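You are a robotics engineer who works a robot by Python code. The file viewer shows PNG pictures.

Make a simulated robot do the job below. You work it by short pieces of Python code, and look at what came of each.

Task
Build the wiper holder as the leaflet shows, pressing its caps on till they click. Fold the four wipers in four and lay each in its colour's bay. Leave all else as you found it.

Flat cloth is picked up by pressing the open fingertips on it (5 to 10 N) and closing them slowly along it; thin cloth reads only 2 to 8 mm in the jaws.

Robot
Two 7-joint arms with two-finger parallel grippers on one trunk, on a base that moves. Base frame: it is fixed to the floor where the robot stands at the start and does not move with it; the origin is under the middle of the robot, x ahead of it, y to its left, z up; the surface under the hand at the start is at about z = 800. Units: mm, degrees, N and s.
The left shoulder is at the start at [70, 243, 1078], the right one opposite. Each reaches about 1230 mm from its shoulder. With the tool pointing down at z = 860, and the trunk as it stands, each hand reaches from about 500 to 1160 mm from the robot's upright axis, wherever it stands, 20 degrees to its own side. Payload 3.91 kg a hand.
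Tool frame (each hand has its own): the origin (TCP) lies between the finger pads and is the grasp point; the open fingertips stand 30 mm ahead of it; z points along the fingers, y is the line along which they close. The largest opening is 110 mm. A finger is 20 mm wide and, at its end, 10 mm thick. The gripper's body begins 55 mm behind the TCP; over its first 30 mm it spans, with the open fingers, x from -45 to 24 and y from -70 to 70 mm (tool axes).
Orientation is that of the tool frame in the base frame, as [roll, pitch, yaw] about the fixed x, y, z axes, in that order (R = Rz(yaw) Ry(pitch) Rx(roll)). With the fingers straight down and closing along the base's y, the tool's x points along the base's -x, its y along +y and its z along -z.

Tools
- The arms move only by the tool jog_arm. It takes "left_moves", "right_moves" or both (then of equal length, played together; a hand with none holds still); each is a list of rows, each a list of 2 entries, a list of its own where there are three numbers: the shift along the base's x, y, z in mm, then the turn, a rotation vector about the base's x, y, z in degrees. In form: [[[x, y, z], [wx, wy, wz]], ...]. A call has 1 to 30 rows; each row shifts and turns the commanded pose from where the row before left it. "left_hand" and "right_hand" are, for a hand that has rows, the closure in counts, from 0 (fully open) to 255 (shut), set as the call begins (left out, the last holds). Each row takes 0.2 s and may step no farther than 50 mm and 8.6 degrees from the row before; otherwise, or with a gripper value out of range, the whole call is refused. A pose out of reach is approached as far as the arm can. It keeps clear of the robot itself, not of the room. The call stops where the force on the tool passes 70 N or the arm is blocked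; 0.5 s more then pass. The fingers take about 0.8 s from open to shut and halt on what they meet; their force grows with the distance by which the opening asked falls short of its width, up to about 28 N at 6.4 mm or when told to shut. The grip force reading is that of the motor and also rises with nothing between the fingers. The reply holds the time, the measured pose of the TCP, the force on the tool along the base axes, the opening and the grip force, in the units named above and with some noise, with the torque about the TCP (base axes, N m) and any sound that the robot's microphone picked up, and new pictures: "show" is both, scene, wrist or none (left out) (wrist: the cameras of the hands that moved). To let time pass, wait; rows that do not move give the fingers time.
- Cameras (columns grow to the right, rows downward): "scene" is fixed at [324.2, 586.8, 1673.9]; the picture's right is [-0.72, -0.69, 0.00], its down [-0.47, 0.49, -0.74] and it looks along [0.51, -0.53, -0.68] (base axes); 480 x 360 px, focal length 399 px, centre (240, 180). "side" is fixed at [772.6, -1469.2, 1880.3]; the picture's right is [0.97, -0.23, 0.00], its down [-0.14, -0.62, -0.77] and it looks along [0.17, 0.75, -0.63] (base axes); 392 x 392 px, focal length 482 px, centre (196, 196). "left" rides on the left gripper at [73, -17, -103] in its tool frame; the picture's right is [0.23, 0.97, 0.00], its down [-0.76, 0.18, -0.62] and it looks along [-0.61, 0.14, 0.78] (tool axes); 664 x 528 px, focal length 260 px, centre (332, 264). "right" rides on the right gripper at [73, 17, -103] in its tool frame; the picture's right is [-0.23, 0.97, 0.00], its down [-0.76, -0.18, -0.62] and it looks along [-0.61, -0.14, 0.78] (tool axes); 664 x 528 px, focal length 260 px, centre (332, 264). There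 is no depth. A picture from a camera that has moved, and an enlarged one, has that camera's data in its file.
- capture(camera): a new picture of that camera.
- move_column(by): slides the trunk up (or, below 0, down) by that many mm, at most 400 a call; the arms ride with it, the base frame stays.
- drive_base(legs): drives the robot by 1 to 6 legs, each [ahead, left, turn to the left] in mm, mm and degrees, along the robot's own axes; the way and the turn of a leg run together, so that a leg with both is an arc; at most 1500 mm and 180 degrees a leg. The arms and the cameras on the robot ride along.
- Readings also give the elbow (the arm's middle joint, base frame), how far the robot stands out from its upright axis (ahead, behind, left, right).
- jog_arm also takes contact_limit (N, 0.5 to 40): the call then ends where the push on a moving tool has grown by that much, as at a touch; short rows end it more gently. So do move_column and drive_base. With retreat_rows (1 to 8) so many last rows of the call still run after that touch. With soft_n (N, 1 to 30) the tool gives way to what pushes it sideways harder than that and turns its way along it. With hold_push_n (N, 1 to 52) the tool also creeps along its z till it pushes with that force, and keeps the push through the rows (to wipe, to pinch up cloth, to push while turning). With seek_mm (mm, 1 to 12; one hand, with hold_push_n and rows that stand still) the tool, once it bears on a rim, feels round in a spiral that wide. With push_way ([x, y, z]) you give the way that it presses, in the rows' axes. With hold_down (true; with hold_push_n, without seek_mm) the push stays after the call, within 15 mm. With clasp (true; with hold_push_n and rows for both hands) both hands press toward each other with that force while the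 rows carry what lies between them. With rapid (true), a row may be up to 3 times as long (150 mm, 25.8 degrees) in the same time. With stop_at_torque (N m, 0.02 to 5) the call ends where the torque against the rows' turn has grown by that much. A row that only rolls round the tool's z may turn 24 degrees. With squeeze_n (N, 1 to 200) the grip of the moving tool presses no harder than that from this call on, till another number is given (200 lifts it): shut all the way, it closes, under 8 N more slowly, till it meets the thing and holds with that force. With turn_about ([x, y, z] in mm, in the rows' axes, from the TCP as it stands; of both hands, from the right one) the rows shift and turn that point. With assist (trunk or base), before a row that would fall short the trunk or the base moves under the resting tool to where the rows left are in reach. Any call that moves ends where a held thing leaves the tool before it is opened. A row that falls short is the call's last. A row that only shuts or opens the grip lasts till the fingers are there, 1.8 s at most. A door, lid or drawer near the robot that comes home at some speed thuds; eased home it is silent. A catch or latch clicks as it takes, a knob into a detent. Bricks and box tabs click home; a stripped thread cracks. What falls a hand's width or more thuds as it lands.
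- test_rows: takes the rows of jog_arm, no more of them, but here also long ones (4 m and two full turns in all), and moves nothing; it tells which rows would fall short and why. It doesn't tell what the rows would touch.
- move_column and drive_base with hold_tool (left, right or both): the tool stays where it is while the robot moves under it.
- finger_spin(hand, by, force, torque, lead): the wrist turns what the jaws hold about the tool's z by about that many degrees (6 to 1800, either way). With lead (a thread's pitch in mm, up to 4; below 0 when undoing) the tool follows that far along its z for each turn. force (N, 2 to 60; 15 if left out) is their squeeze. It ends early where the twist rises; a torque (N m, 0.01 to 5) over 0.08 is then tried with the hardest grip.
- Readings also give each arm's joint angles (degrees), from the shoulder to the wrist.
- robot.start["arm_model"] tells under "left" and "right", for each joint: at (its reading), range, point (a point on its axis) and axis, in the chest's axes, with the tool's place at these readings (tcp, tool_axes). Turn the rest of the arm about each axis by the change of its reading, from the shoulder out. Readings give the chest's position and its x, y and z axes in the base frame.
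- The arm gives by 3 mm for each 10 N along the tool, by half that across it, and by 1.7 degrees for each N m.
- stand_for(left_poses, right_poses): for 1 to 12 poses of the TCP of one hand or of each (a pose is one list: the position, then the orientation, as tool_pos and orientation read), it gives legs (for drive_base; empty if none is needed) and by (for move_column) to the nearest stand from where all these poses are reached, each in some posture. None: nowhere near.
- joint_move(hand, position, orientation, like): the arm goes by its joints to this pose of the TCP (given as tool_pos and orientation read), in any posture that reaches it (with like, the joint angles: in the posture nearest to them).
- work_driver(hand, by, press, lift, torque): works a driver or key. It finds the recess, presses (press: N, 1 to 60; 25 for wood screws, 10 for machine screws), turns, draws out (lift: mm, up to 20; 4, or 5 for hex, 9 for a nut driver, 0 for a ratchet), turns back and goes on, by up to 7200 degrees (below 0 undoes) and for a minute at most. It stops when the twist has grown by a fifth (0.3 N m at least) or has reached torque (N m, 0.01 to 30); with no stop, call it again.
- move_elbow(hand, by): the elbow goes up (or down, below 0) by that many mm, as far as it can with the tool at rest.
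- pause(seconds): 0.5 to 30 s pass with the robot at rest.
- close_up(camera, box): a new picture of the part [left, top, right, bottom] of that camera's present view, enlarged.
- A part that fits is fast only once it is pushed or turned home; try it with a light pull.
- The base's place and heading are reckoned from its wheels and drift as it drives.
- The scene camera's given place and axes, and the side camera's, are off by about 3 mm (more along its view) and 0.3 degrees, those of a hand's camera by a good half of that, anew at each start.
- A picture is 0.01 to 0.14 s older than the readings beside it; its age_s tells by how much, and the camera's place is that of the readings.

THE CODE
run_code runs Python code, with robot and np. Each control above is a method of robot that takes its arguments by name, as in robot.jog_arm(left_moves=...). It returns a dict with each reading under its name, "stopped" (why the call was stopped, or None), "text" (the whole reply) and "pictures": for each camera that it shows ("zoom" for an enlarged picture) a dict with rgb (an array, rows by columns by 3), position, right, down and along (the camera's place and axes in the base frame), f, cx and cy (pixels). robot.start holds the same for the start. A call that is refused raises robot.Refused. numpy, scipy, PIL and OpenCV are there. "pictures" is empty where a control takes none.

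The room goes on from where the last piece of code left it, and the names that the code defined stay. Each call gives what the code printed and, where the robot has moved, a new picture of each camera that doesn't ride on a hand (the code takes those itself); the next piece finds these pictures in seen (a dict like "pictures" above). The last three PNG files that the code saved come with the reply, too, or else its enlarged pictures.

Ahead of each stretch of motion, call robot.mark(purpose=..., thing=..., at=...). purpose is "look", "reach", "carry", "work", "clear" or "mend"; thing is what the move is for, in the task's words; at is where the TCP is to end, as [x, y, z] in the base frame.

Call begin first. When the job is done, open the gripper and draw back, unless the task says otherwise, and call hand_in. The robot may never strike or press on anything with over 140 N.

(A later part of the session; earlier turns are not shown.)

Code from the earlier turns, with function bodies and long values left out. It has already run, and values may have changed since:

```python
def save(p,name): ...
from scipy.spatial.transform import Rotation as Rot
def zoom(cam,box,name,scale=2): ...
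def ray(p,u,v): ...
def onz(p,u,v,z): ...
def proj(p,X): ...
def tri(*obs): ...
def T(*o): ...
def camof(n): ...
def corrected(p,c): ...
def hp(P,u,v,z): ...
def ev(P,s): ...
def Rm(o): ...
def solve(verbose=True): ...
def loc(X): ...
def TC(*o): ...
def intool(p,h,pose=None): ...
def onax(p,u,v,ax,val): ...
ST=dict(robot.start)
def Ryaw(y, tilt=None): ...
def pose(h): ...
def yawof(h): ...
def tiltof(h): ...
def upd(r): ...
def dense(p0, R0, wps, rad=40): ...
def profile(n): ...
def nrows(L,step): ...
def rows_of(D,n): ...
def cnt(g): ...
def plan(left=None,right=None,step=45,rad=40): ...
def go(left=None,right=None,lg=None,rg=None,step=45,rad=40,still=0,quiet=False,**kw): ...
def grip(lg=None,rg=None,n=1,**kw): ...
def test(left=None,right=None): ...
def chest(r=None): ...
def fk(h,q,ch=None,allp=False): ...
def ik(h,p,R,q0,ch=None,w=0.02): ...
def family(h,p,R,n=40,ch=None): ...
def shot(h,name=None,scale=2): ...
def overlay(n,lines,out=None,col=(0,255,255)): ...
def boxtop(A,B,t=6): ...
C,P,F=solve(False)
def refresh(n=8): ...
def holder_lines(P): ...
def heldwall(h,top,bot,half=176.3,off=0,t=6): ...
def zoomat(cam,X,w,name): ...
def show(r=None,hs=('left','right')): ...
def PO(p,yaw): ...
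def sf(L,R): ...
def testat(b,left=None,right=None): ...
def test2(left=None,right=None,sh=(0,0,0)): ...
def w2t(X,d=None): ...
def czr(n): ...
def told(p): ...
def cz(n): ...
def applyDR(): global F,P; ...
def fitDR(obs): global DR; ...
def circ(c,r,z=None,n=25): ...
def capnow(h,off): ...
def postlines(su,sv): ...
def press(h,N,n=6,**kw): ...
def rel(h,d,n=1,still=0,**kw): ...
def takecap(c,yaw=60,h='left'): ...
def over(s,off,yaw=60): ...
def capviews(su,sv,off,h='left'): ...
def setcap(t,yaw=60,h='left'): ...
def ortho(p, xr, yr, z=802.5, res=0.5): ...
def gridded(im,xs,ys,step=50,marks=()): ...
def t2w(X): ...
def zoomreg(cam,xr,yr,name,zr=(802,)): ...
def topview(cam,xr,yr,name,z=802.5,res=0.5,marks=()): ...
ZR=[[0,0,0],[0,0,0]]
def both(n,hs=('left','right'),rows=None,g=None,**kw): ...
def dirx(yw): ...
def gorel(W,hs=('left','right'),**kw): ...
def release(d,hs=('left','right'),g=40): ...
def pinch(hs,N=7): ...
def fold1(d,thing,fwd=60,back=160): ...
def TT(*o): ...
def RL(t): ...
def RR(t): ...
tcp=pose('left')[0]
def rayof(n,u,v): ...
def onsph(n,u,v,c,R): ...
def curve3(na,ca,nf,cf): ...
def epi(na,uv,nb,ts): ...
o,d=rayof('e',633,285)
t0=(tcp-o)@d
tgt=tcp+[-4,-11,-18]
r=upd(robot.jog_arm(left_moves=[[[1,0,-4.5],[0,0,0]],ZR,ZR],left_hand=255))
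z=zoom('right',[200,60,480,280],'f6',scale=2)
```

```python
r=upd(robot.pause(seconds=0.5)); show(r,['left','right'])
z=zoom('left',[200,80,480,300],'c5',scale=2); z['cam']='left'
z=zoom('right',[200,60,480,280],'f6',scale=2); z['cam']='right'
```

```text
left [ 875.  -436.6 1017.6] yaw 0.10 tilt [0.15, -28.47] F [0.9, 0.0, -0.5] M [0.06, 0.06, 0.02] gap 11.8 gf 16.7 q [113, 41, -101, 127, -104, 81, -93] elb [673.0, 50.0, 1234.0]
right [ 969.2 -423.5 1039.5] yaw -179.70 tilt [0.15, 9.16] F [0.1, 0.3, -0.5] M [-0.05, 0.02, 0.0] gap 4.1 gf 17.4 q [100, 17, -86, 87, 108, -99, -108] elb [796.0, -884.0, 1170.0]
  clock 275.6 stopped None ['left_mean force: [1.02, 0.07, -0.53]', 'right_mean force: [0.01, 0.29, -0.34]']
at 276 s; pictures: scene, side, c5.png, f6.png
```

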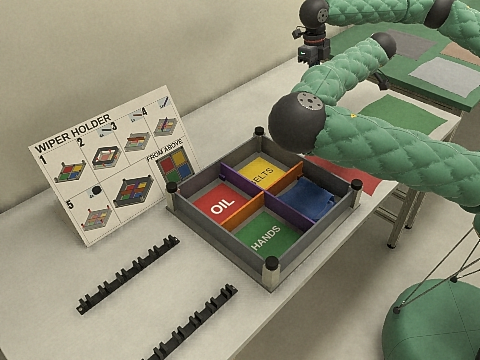

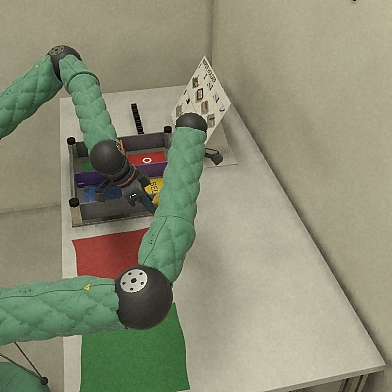

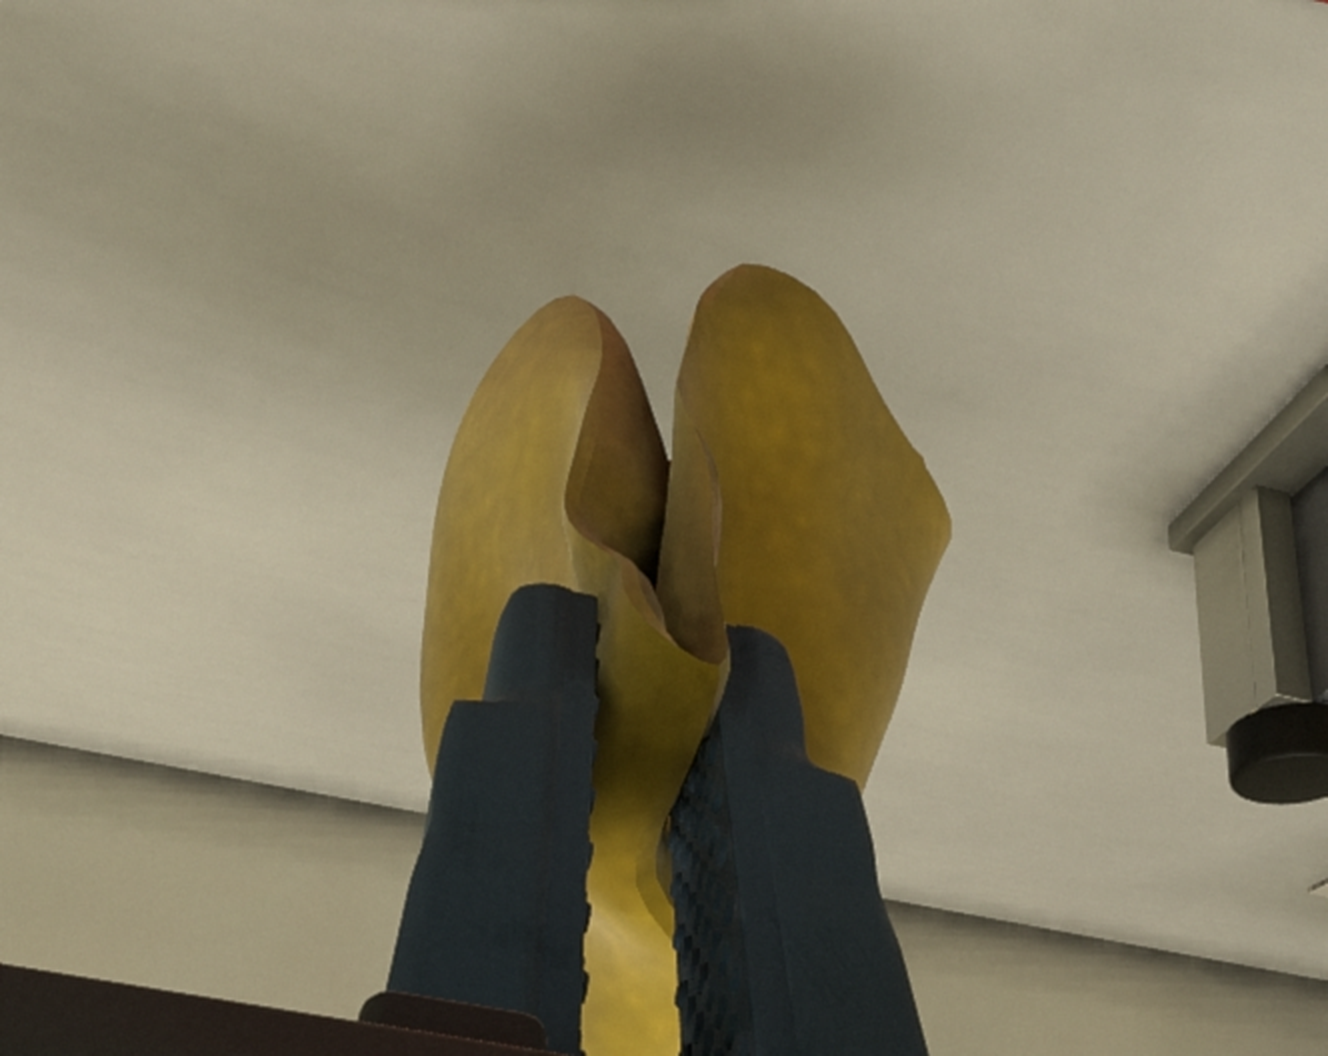

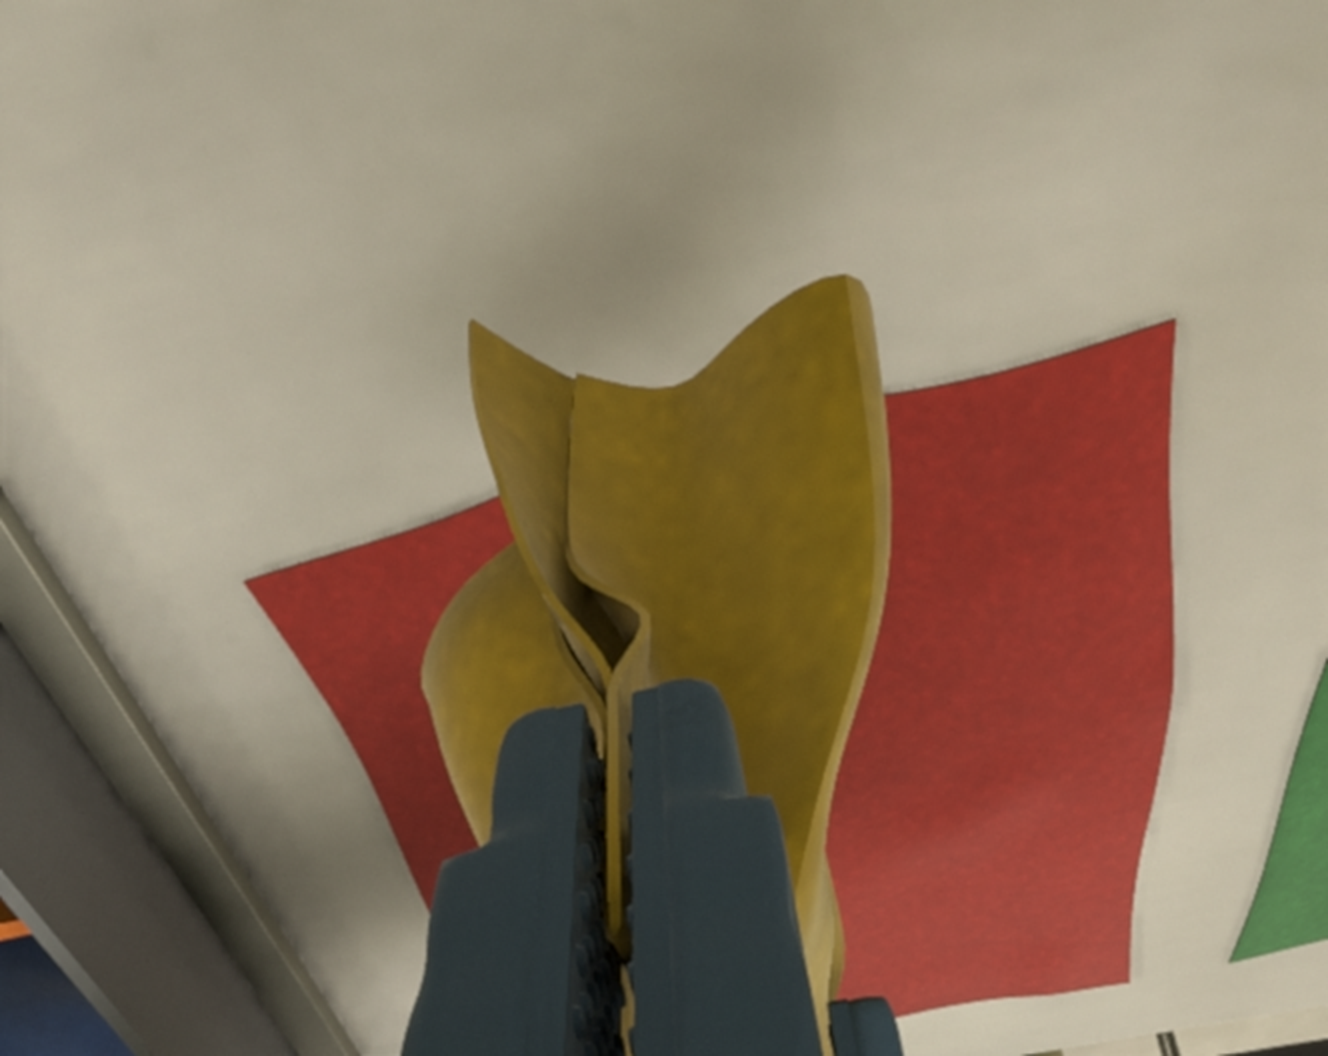

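```python
tgt=tcp+[-4,0,0]
robot.mark(purpose='mend',thing='yellow wiper',at=tgt.tolist())
r=go(left=[(tgt,RL(7))],step=12,still=2); print(ST['right_wrist_force'])
z=zoom('left',[200,80,480,300],'c5',scale=2); z['cam']='left'
z=zoom('right',[200,60,480,280],'f6',scale=2); z['cam']='right'
zoomreg('side',(840,980),(-480,-360),'d',zr=(880,1050))
```

```text
left [ 874.3 -424.6 1040. ] yaw 0.10 tilt [0.21, -7.18] F [0.3, 0.3, -0.2] M [-0.02, 0.01, 0.01] gap 11.6 gf 16.5 q [112, 41, -97, 118, -79, 87, -104] elb [676.0, 47.0, 1234.0]
  clock 278.7 stopped None ['left_mean force: [0.37, 0.26, -0.07]', 'right_mean force: [0.06, 0.56, -0.42]']
[0.1, 0.5, -0.5]
at 279 s; pictures: scene, side, c5.png, f6.png, d.png
```

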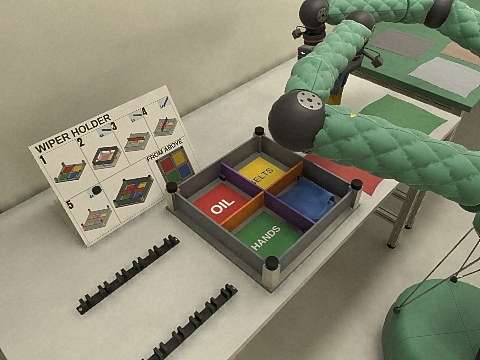

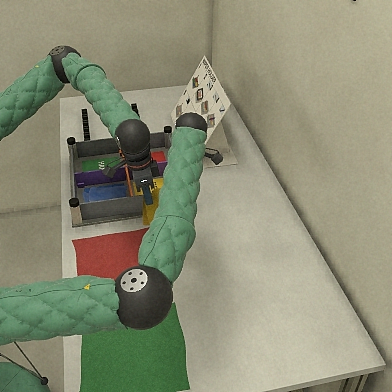

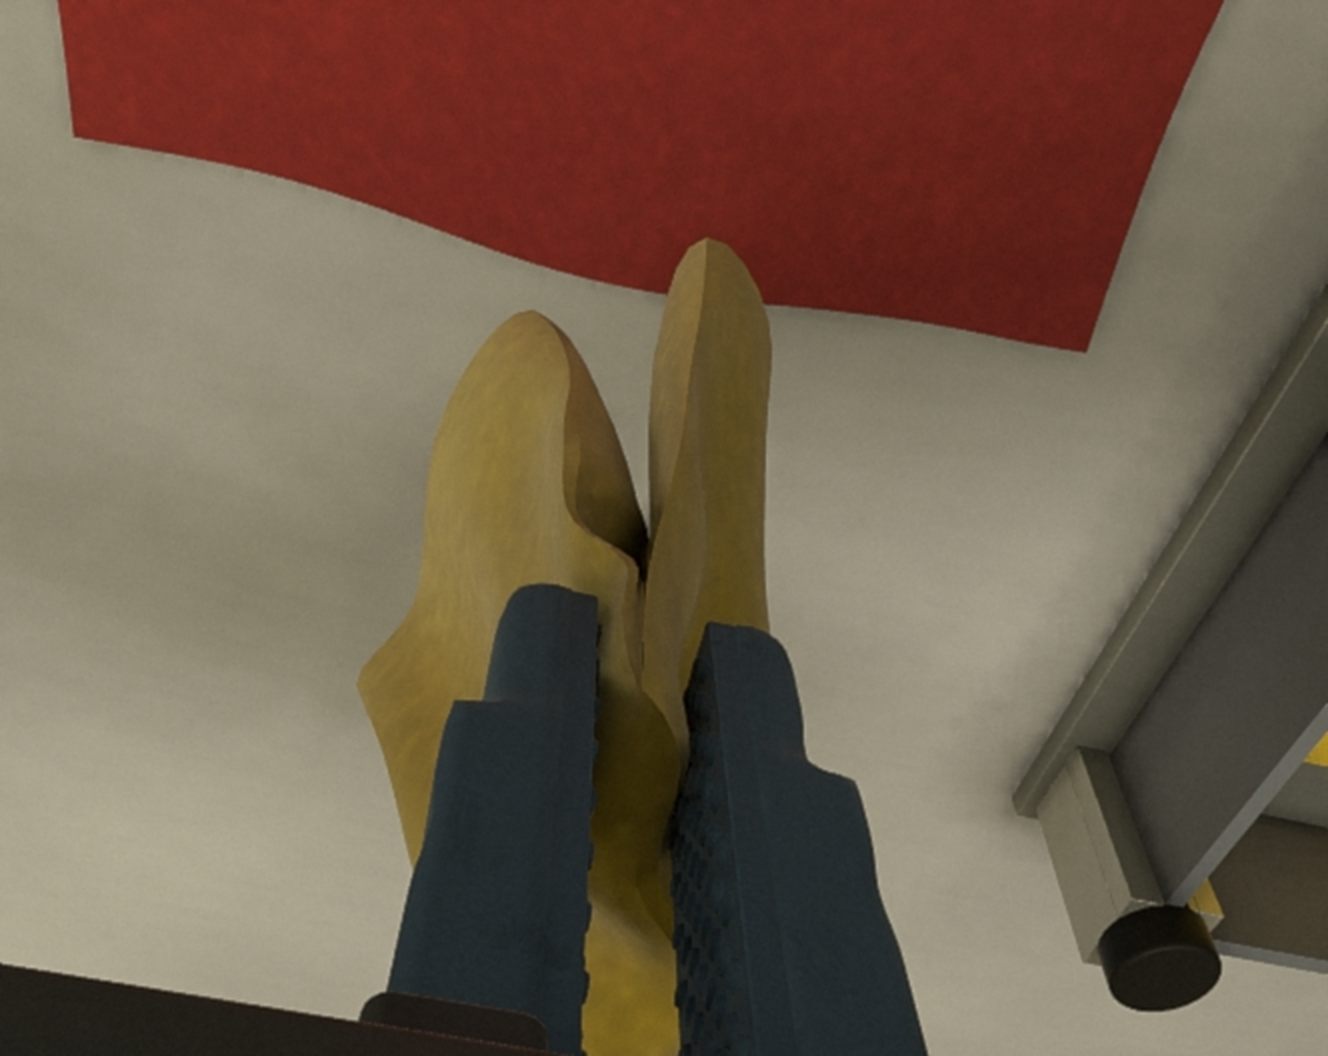

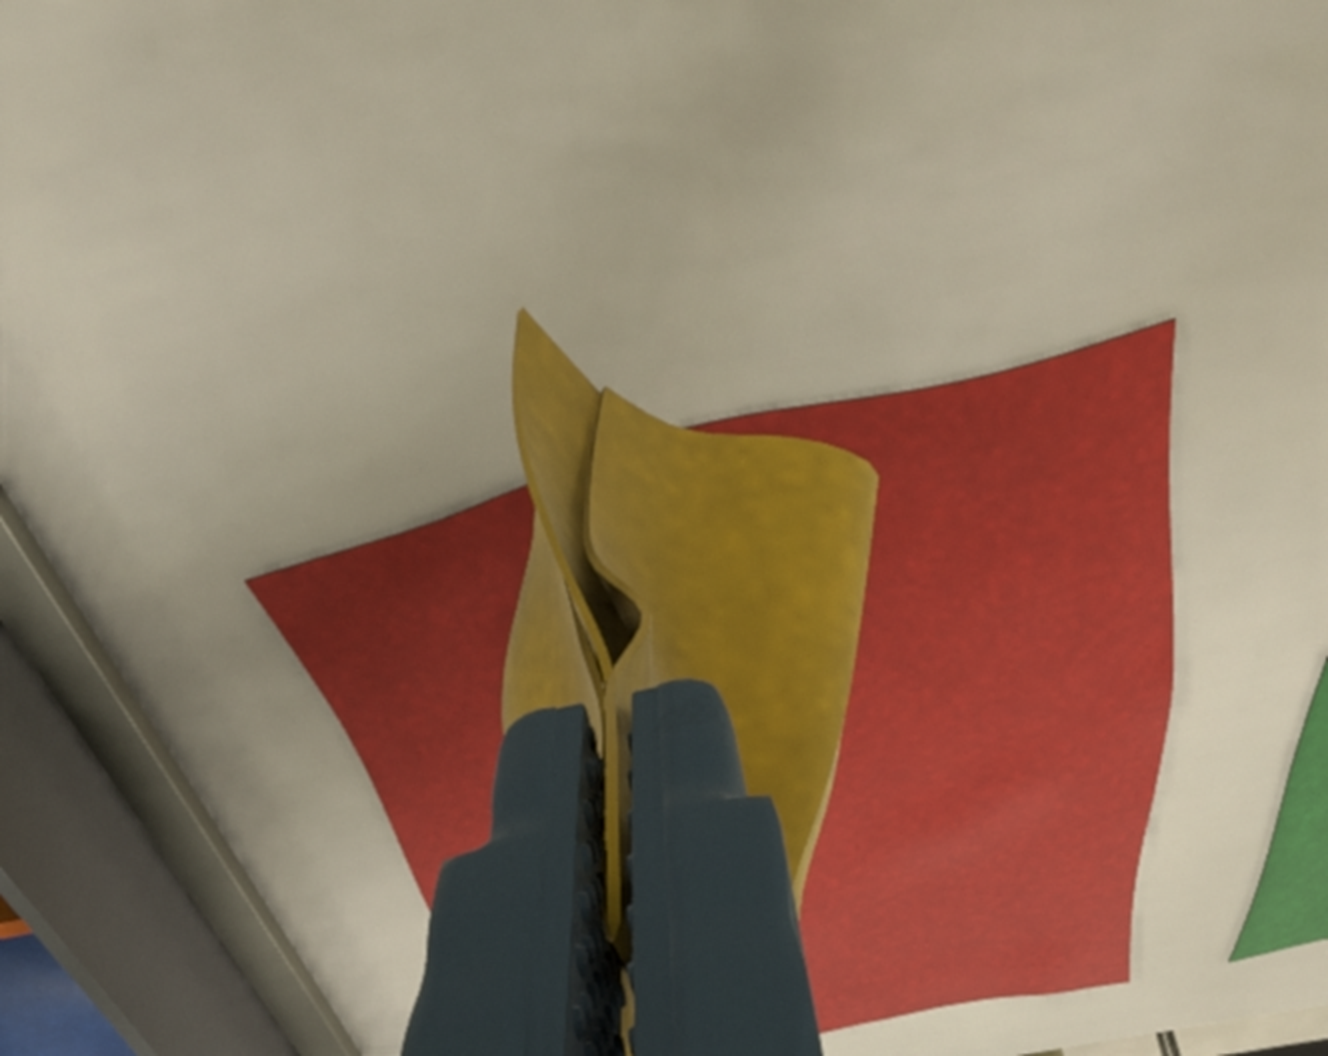

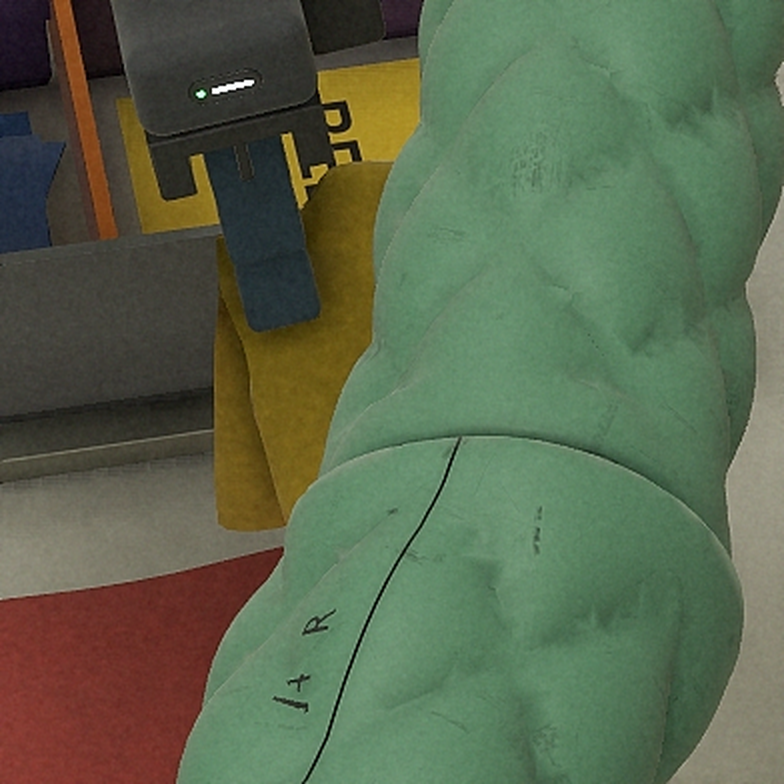

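```python
tcp=pose('left')[0]
print('bulge',TT(('f6',876,472),('c5',359,682)))
print('tube+',TT(('d',217,526),('c5',708,239)))
print('tube-',TT(('d',284,524),('c5',530,311)))
print('apex',TT(('d',219,237),('c5',640,690)))
for nm,uv in(('c2',(523,309)),('c1',(605,389))):
    o,d=rayof('f6',*uv); print(nm,[(o+d*t-tcp).round() for t in (200,215,230)])
o,d=rayof('d',345,163); t=(tcp[1]-o[1])/d[1]; print('crest',(o+d*t-tcp).round())
print(pose('right')[0]-tcp)
```

```text
bulge (array([  77.,  -43., -111.]), [0.9, 0.9])
tube+ (array([ -20.,    5., -118.]), [0.5, 0.5])
tube- (array([  -5.,  -20., -101.]), [2.9, 2.9])
apex (array([-13.,  -3.,  -5.]), [0.5, 0.5])
c2 [array([120.,   5., -98.]), array([ 115.,    7., -112.]), array([ 111.,    9., -126.])]
c1 [array([108.,  -4., -94.]), array([ 102.,   -3., -108.]), array([  97.,   -2., -122.])]
crest [24.  0. 14.]
[95.1  1.   0.1]
at 279 s; pictures: none, as the robot has not moved
```

```python
tgt=tcp+[101,0.5,-2]
test2(None,[(tgt,RR(2))])
robot.mark(purpose='mend',thing='yellow wiper',at=tgt.tolist())
r=go(right=[(tgt,RR(2))],step=8,still=2); print(ST['left_wrist_force'],ST['left_finger_gap'])
z=zoom('left',[200,80,480,300],'c5',scale=2); z['cam']='left'
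z=zoom('right',[200,60,480,280],'f6',scale=2); z['cam']='right'
```

```text
every row is in reach
right [ 975.1 -424.2 1037.5] yaw -179.70 tilt [-0.01, 1.9] F [-0.4, 0.6, -0.1] M [-0.07, 0.01, -0.01] gap 4.1 gf 17.0 q [101, 18, -87, 90, 102, -96, -107] elb [793.0, -891.0, 1177.0]
  clock 280.7 stopped None ['left_mean force: [0.76, 0.27, -0.13]', 'right_mean force: [-0.29, 0.42, -0.19]']
[0.6, 0.2, 0.0] 11.6
at 281 s; pictures: scene, side, c5.png, f6.png
```

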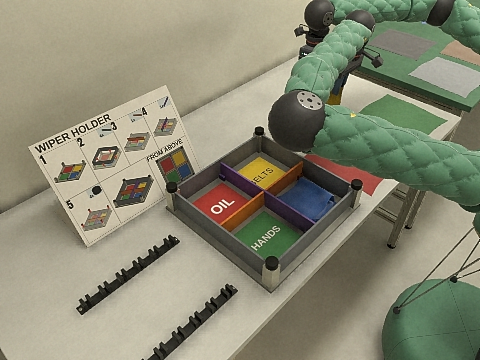

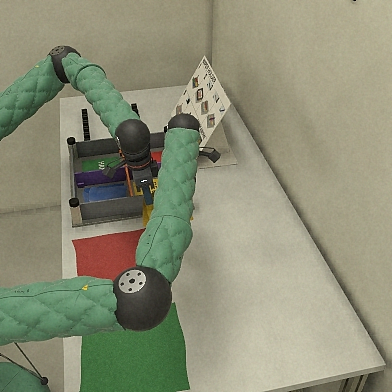

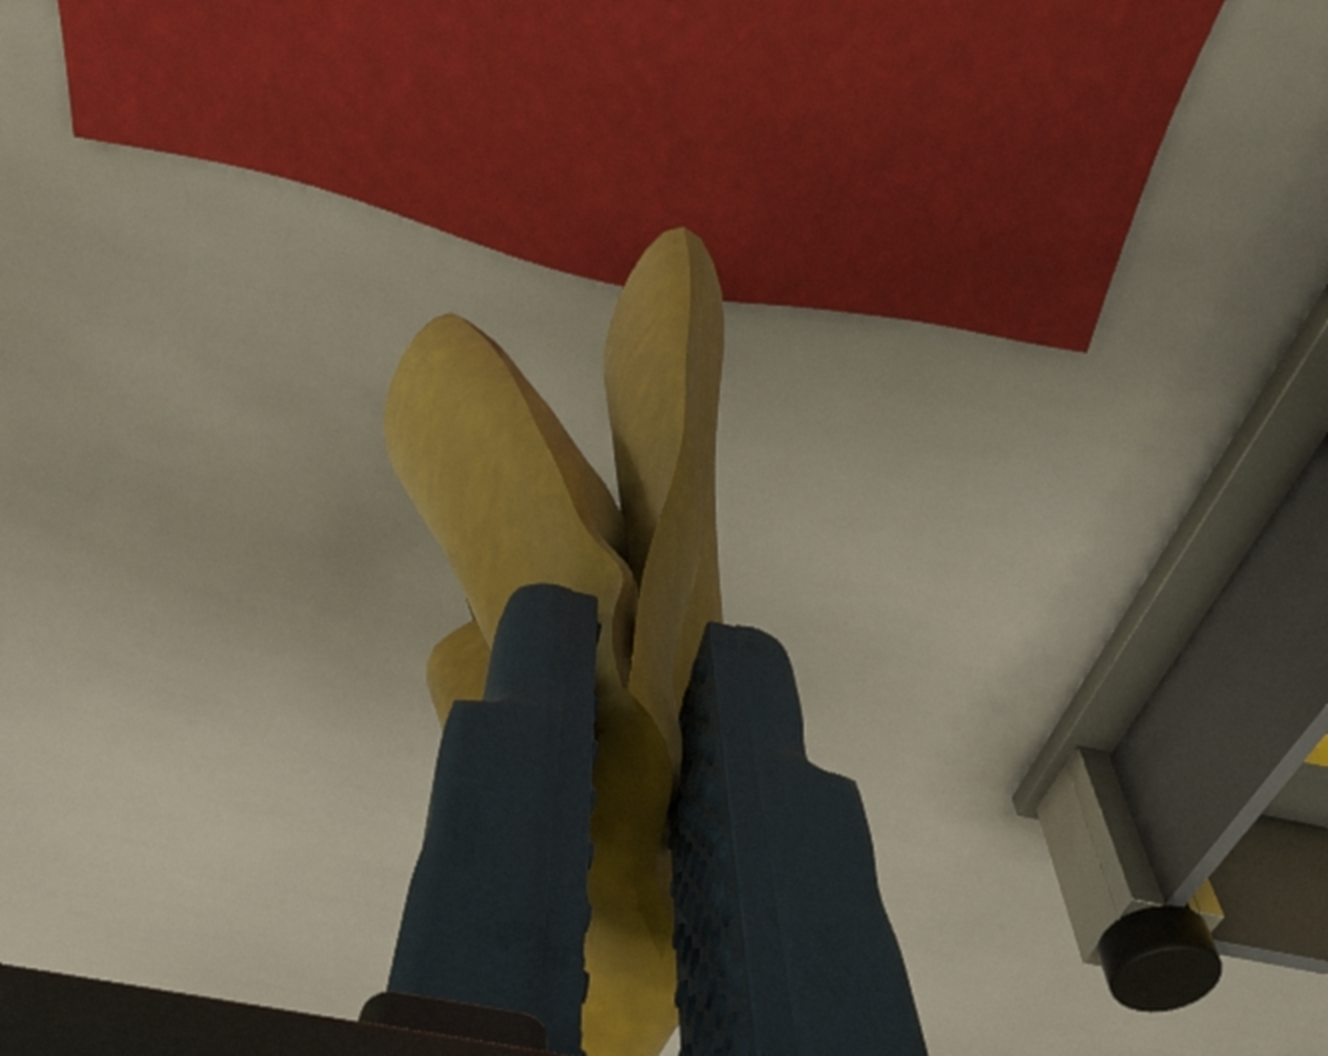

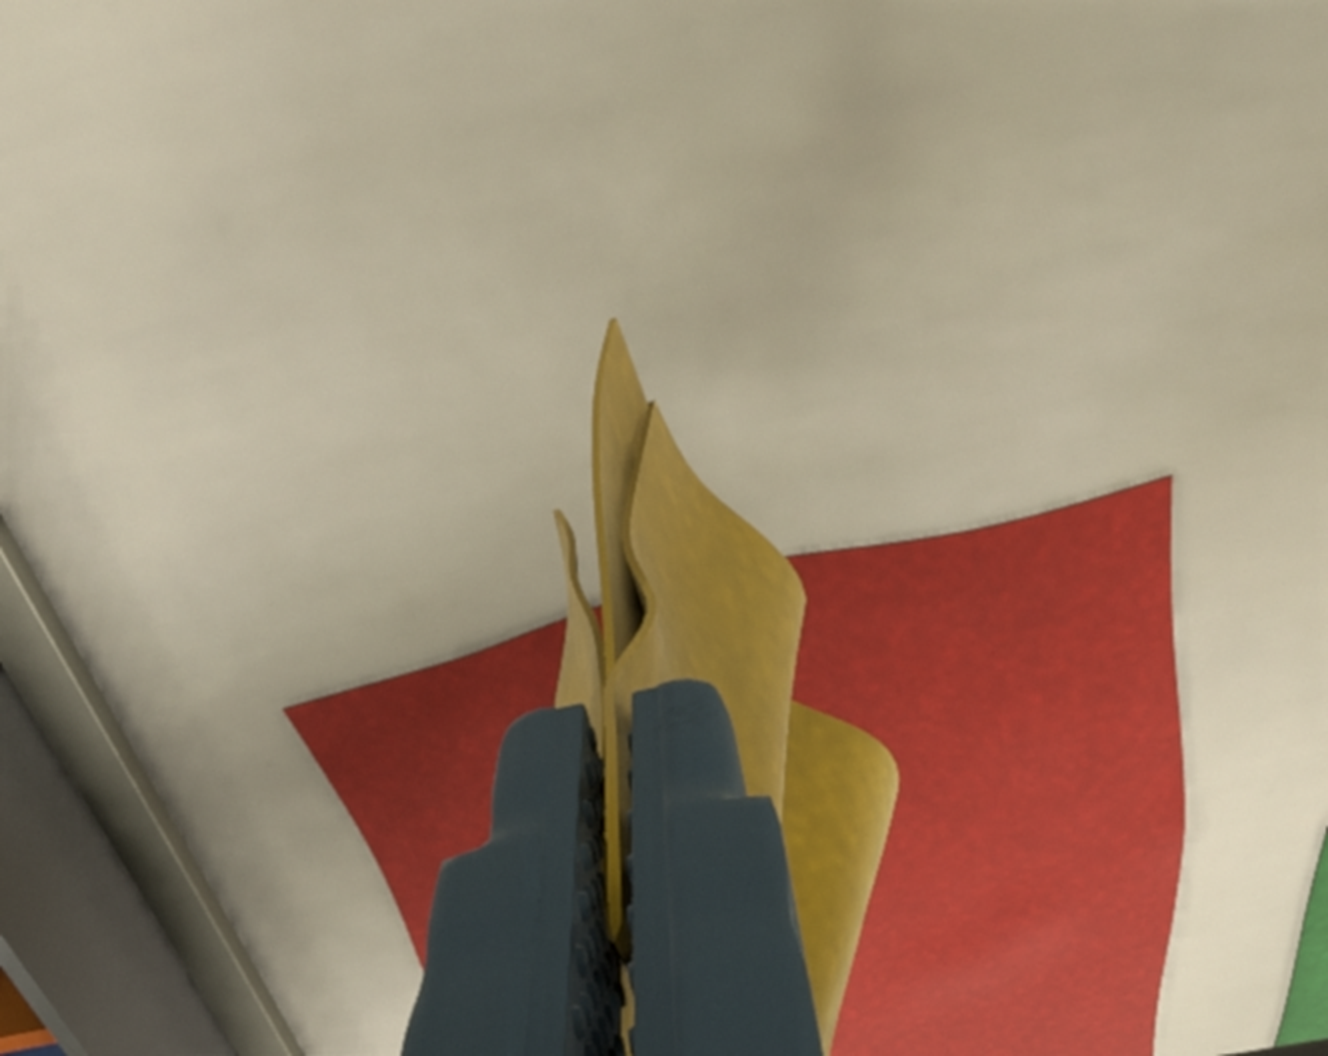

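```python
dRL=pose('right')[0]-pose('left')[0]; print(dRL)
def pairpath(W,u=34,lean=None):
    L=[];R=[]
    for i,w in enumerate(W):
        p=hp(P,u,w[0],w[1]); ln=w[2]; rot=Rot.from_rotvec([-np.radians(ln),0,0])
        L.append((p,rot*RL(7),w[3])); R.append((p+[dRL[0],0.5,-1],rot*RR(2),w[3]))
    return L,R
for ln in (0,10,18):
    W=[(-270,975,0,40),(-185,942,0,30),(-128,905,ln/2,25),(-100,868,ln,20),(-62,851,ln,0)]
    L,R=pairpath(W); print(ln); test2([x[:2] for x in L],[x[:2] for x in R])
print((Rot.from_rotvec([-np.radians(10),0,0])*RL(0)).as_matrix()[:,2])
```

```text
[100.7   0.2  -2.4]
0
every row is in reach
10
every row is in reach
18
right hand would fall short: row 5 (row 5: joint 2 at its end (1 is at the shoulder); short by 19.0 mm and 0.0 degrees; no clear posture reaches the last pose from here; it does with the base 100.0 mm ahead and 0.0 to the left and the trunk moved by 150.0; it does with the tool turned by [30.0, 0.0, -1.0] degrees about the base axes; with assist the robot looks for a place from which the rows are in reach)
[ 0.  -0.2 -1. ]
at 281 s; pictures: scene, side
```

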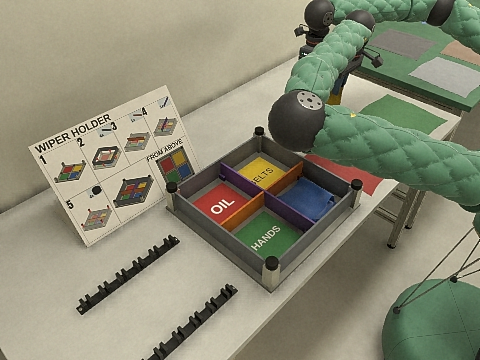

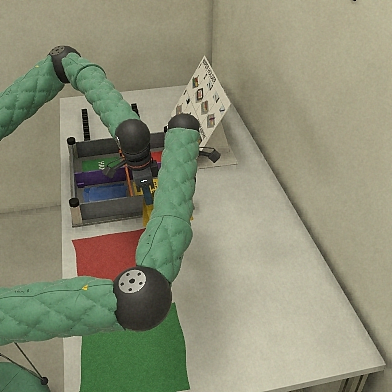

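```python
W=[(-270,978,0,40),(-188,944,0,30),(-130,906,3,25),(-102,868,6,20),(-60,851,6,0)]
L,R=pairpath(W)
L2,R2=pairpath([(-60,851,6,0),(-45,875,6,0),(-45,910,3,0)]); test2([x[:2] for x in L2],[x[:2] for x in R2])
robot.mark(purpose='carry',thing='yellow wiper',at=L[-1][0].tolist())
r=go(left=L,right=R,step=18,still=1)
z=zoom('left',[100,60,500,380],'c5',scale=2); z['cam']='left'
z=zoom('right',[150,30,550,350],'f6',scale=2); z['cam']='right'
zoomreg('side',(830,1040),(-240,-40),'d',zr=(810,900))
```

```text
every row is in reach
left [ 874.2 -105.1  850.4] yaw 1.00 tilt [-6.07, -6.75] F [1.0, -0.1, 0.3] M [0.02, 0.06, 0.0] gap 11.6 gf 16.6 q [101, 73, -106, 118, -91, 75, -135] elb [461.0, 228.0, 1100.0]
right [ 974.5 -104.8  851.5] yaw -179.70 tilt [-5.9, 1.86] F [-1.0, 0.2, 3.7] M [-0.14, 0.09, 0.0] gap 4.1 gf 17.4 q [92, -19, -96, 52, 95, -92, -109] elb [773.0, -550.0, 1083.0]
  clock 286.3 stopped None []
at 286 s; pictures: scene, side, c5.png, f6.png, d.png
```

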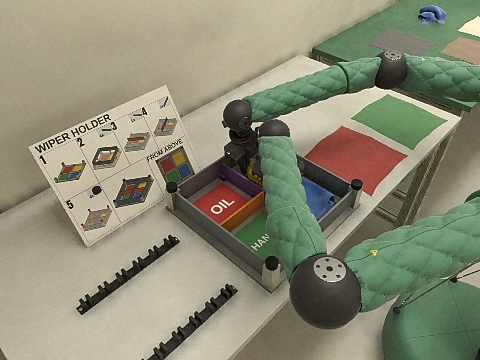

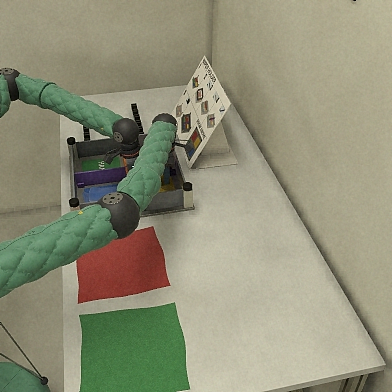

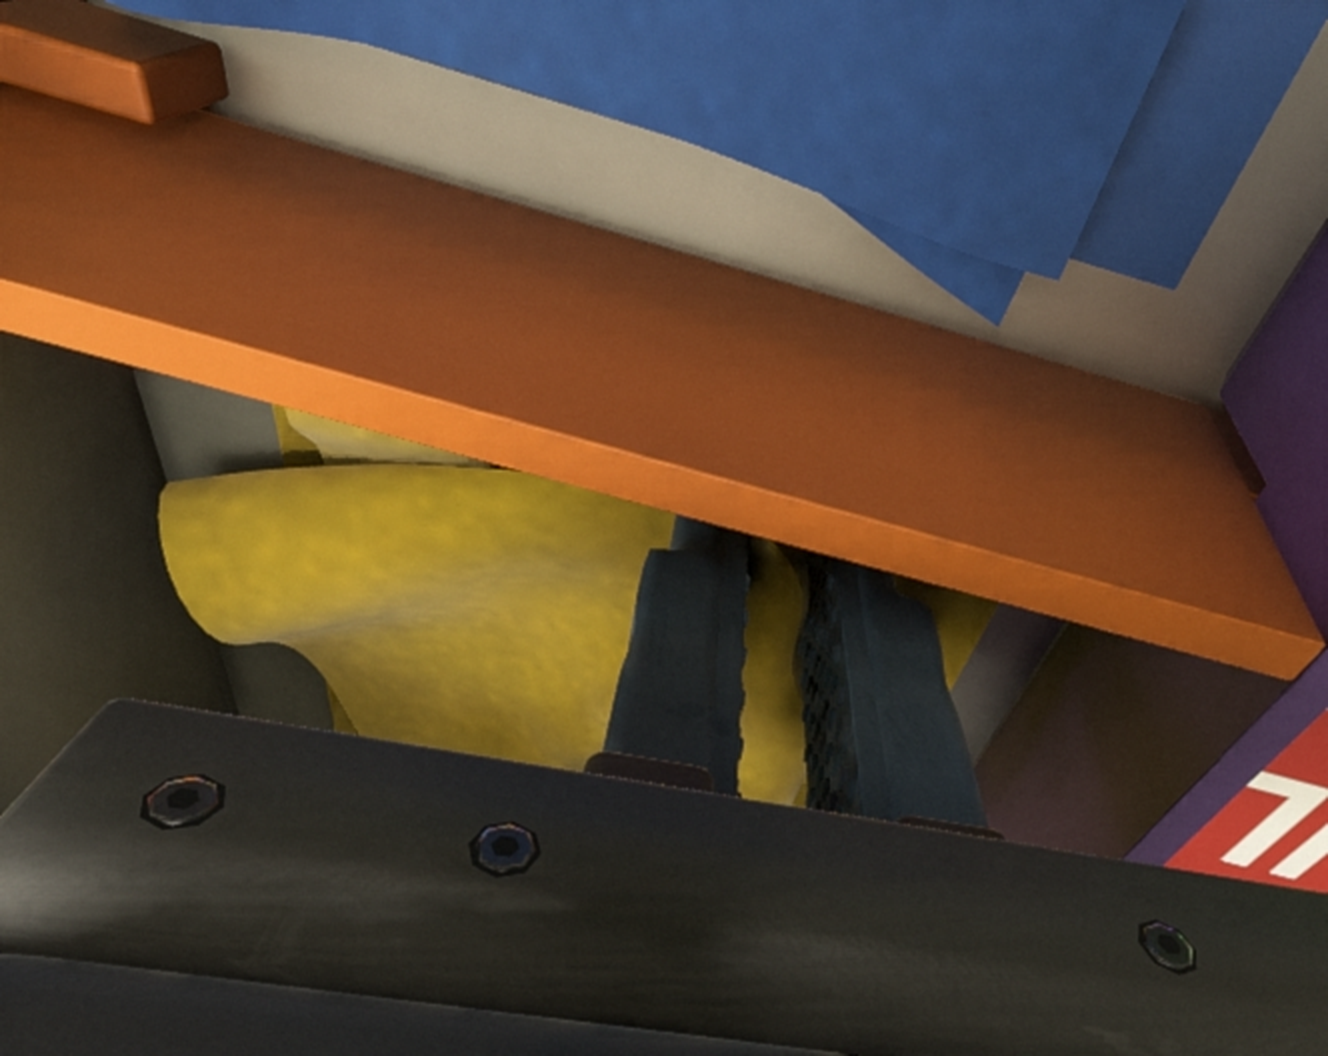

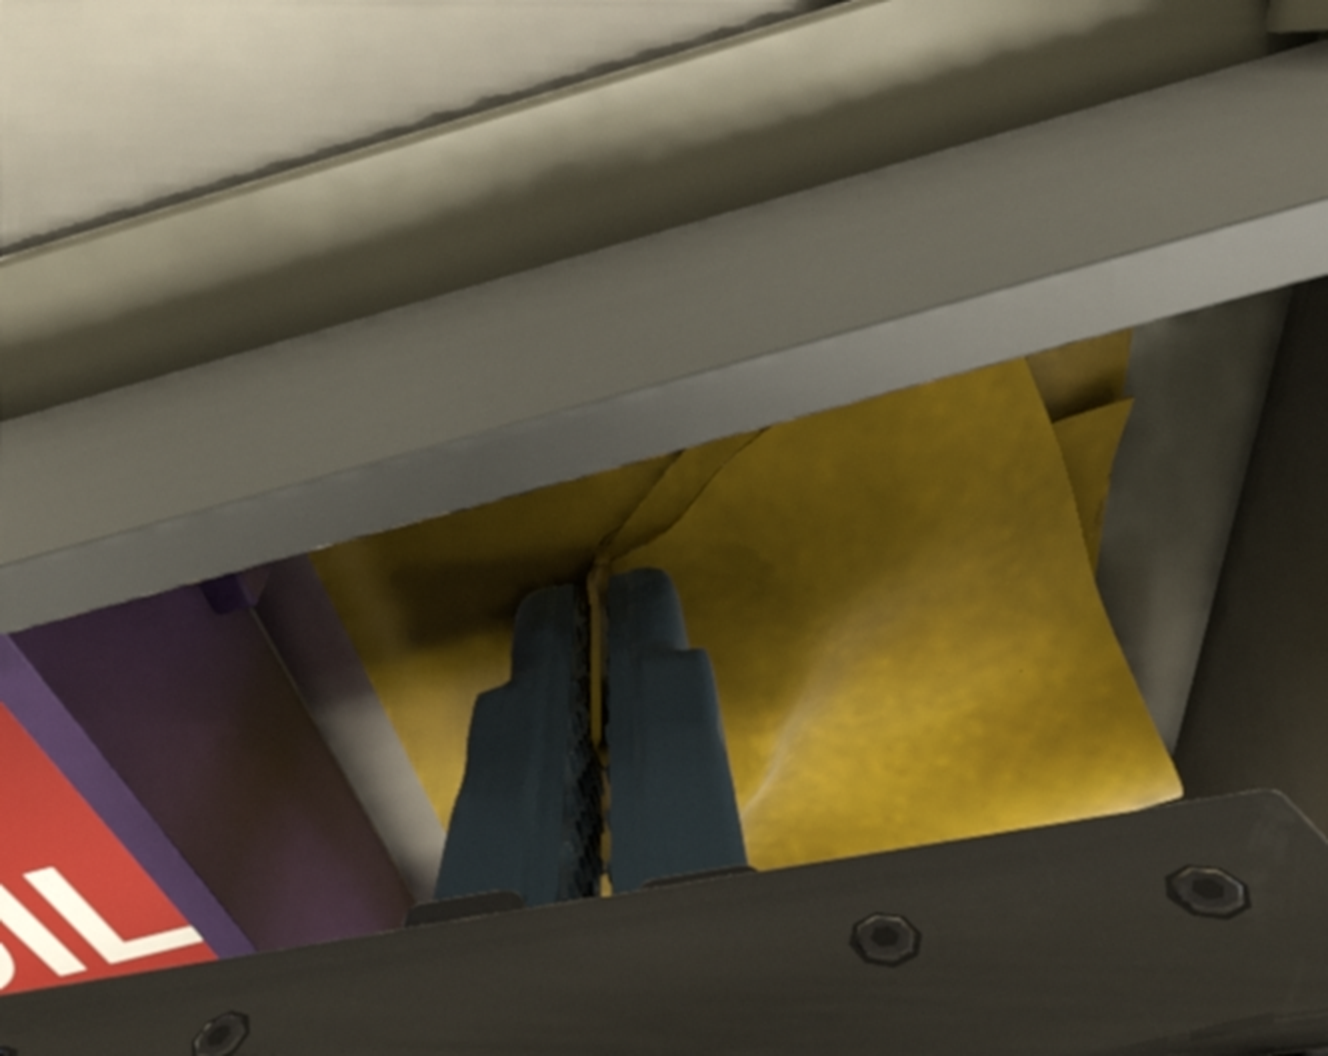

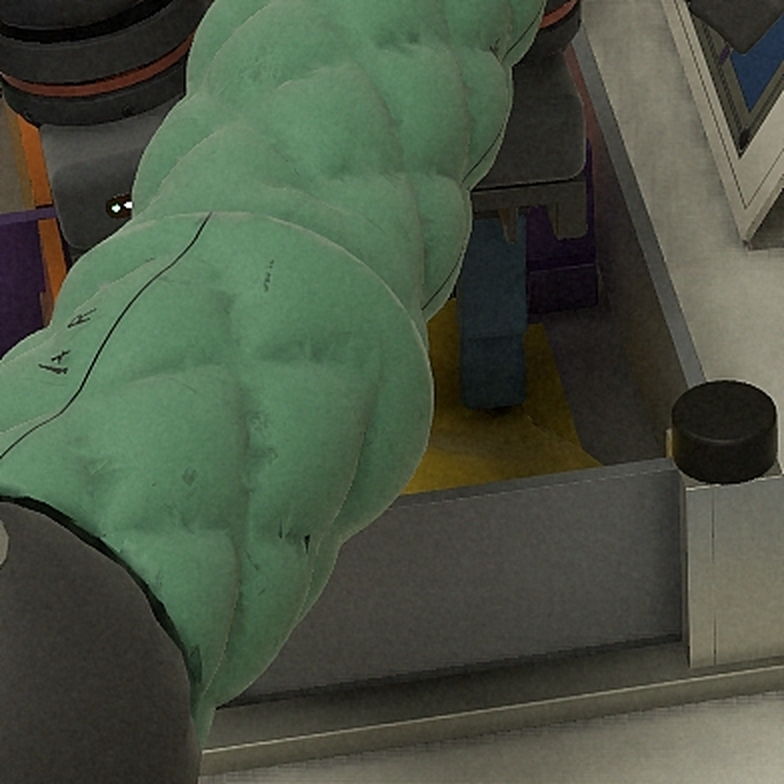

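```python
robot.mark(purpose='clear',thing='yellow wiper',at=(pose('left')[0]+[0,14,100]).tolist())
rows=[ZR,[[0,3,2],[0,0,0]],[[0,5,5],[0,0,0]],[[0,5,10],[0,0,0]],[[0,1,16],[0,0,0]],[[0,0,25],[2,0,0]],[[0,-4,35],[2,0,0]],[[0,-8,35],[2,0,0]]]
r=both(0,rows=rows,g=40)
z=zoom('left',[130,90,470,360],'c5',scale=2); z['cam']='left'
z=zoom('right',[190,70,530,340],'f6',scale=2); z['cam']='right'
```

```text
left [ 874.3 -103.   978.6] yaw 0.30 tilt [-0.17, -6.59] F [-0.1, 0.3, -0.1] M [-0.03, -0.01, 0.0] gap 40.6 gf 0.1 q [111, 72, -102, 118, -86, 89, -134] elb [468.0, 222.0, 1139.0]
right [ 974.8 -102.2  978.4] yaw -179.50 tilt [-0.32, 1.8] F [0.5, 0.4, -0.1] M [-0.05, 0.06, 0.02] gap 40.0 gf 0.1 q [98, -17, -90, 54, 99, -93, -109] elb [775.0, -567.0, 1147.0]
  clock 288.9 stopped None []
at 289 s; pictures: scene, side, c5.png, f6.png
```

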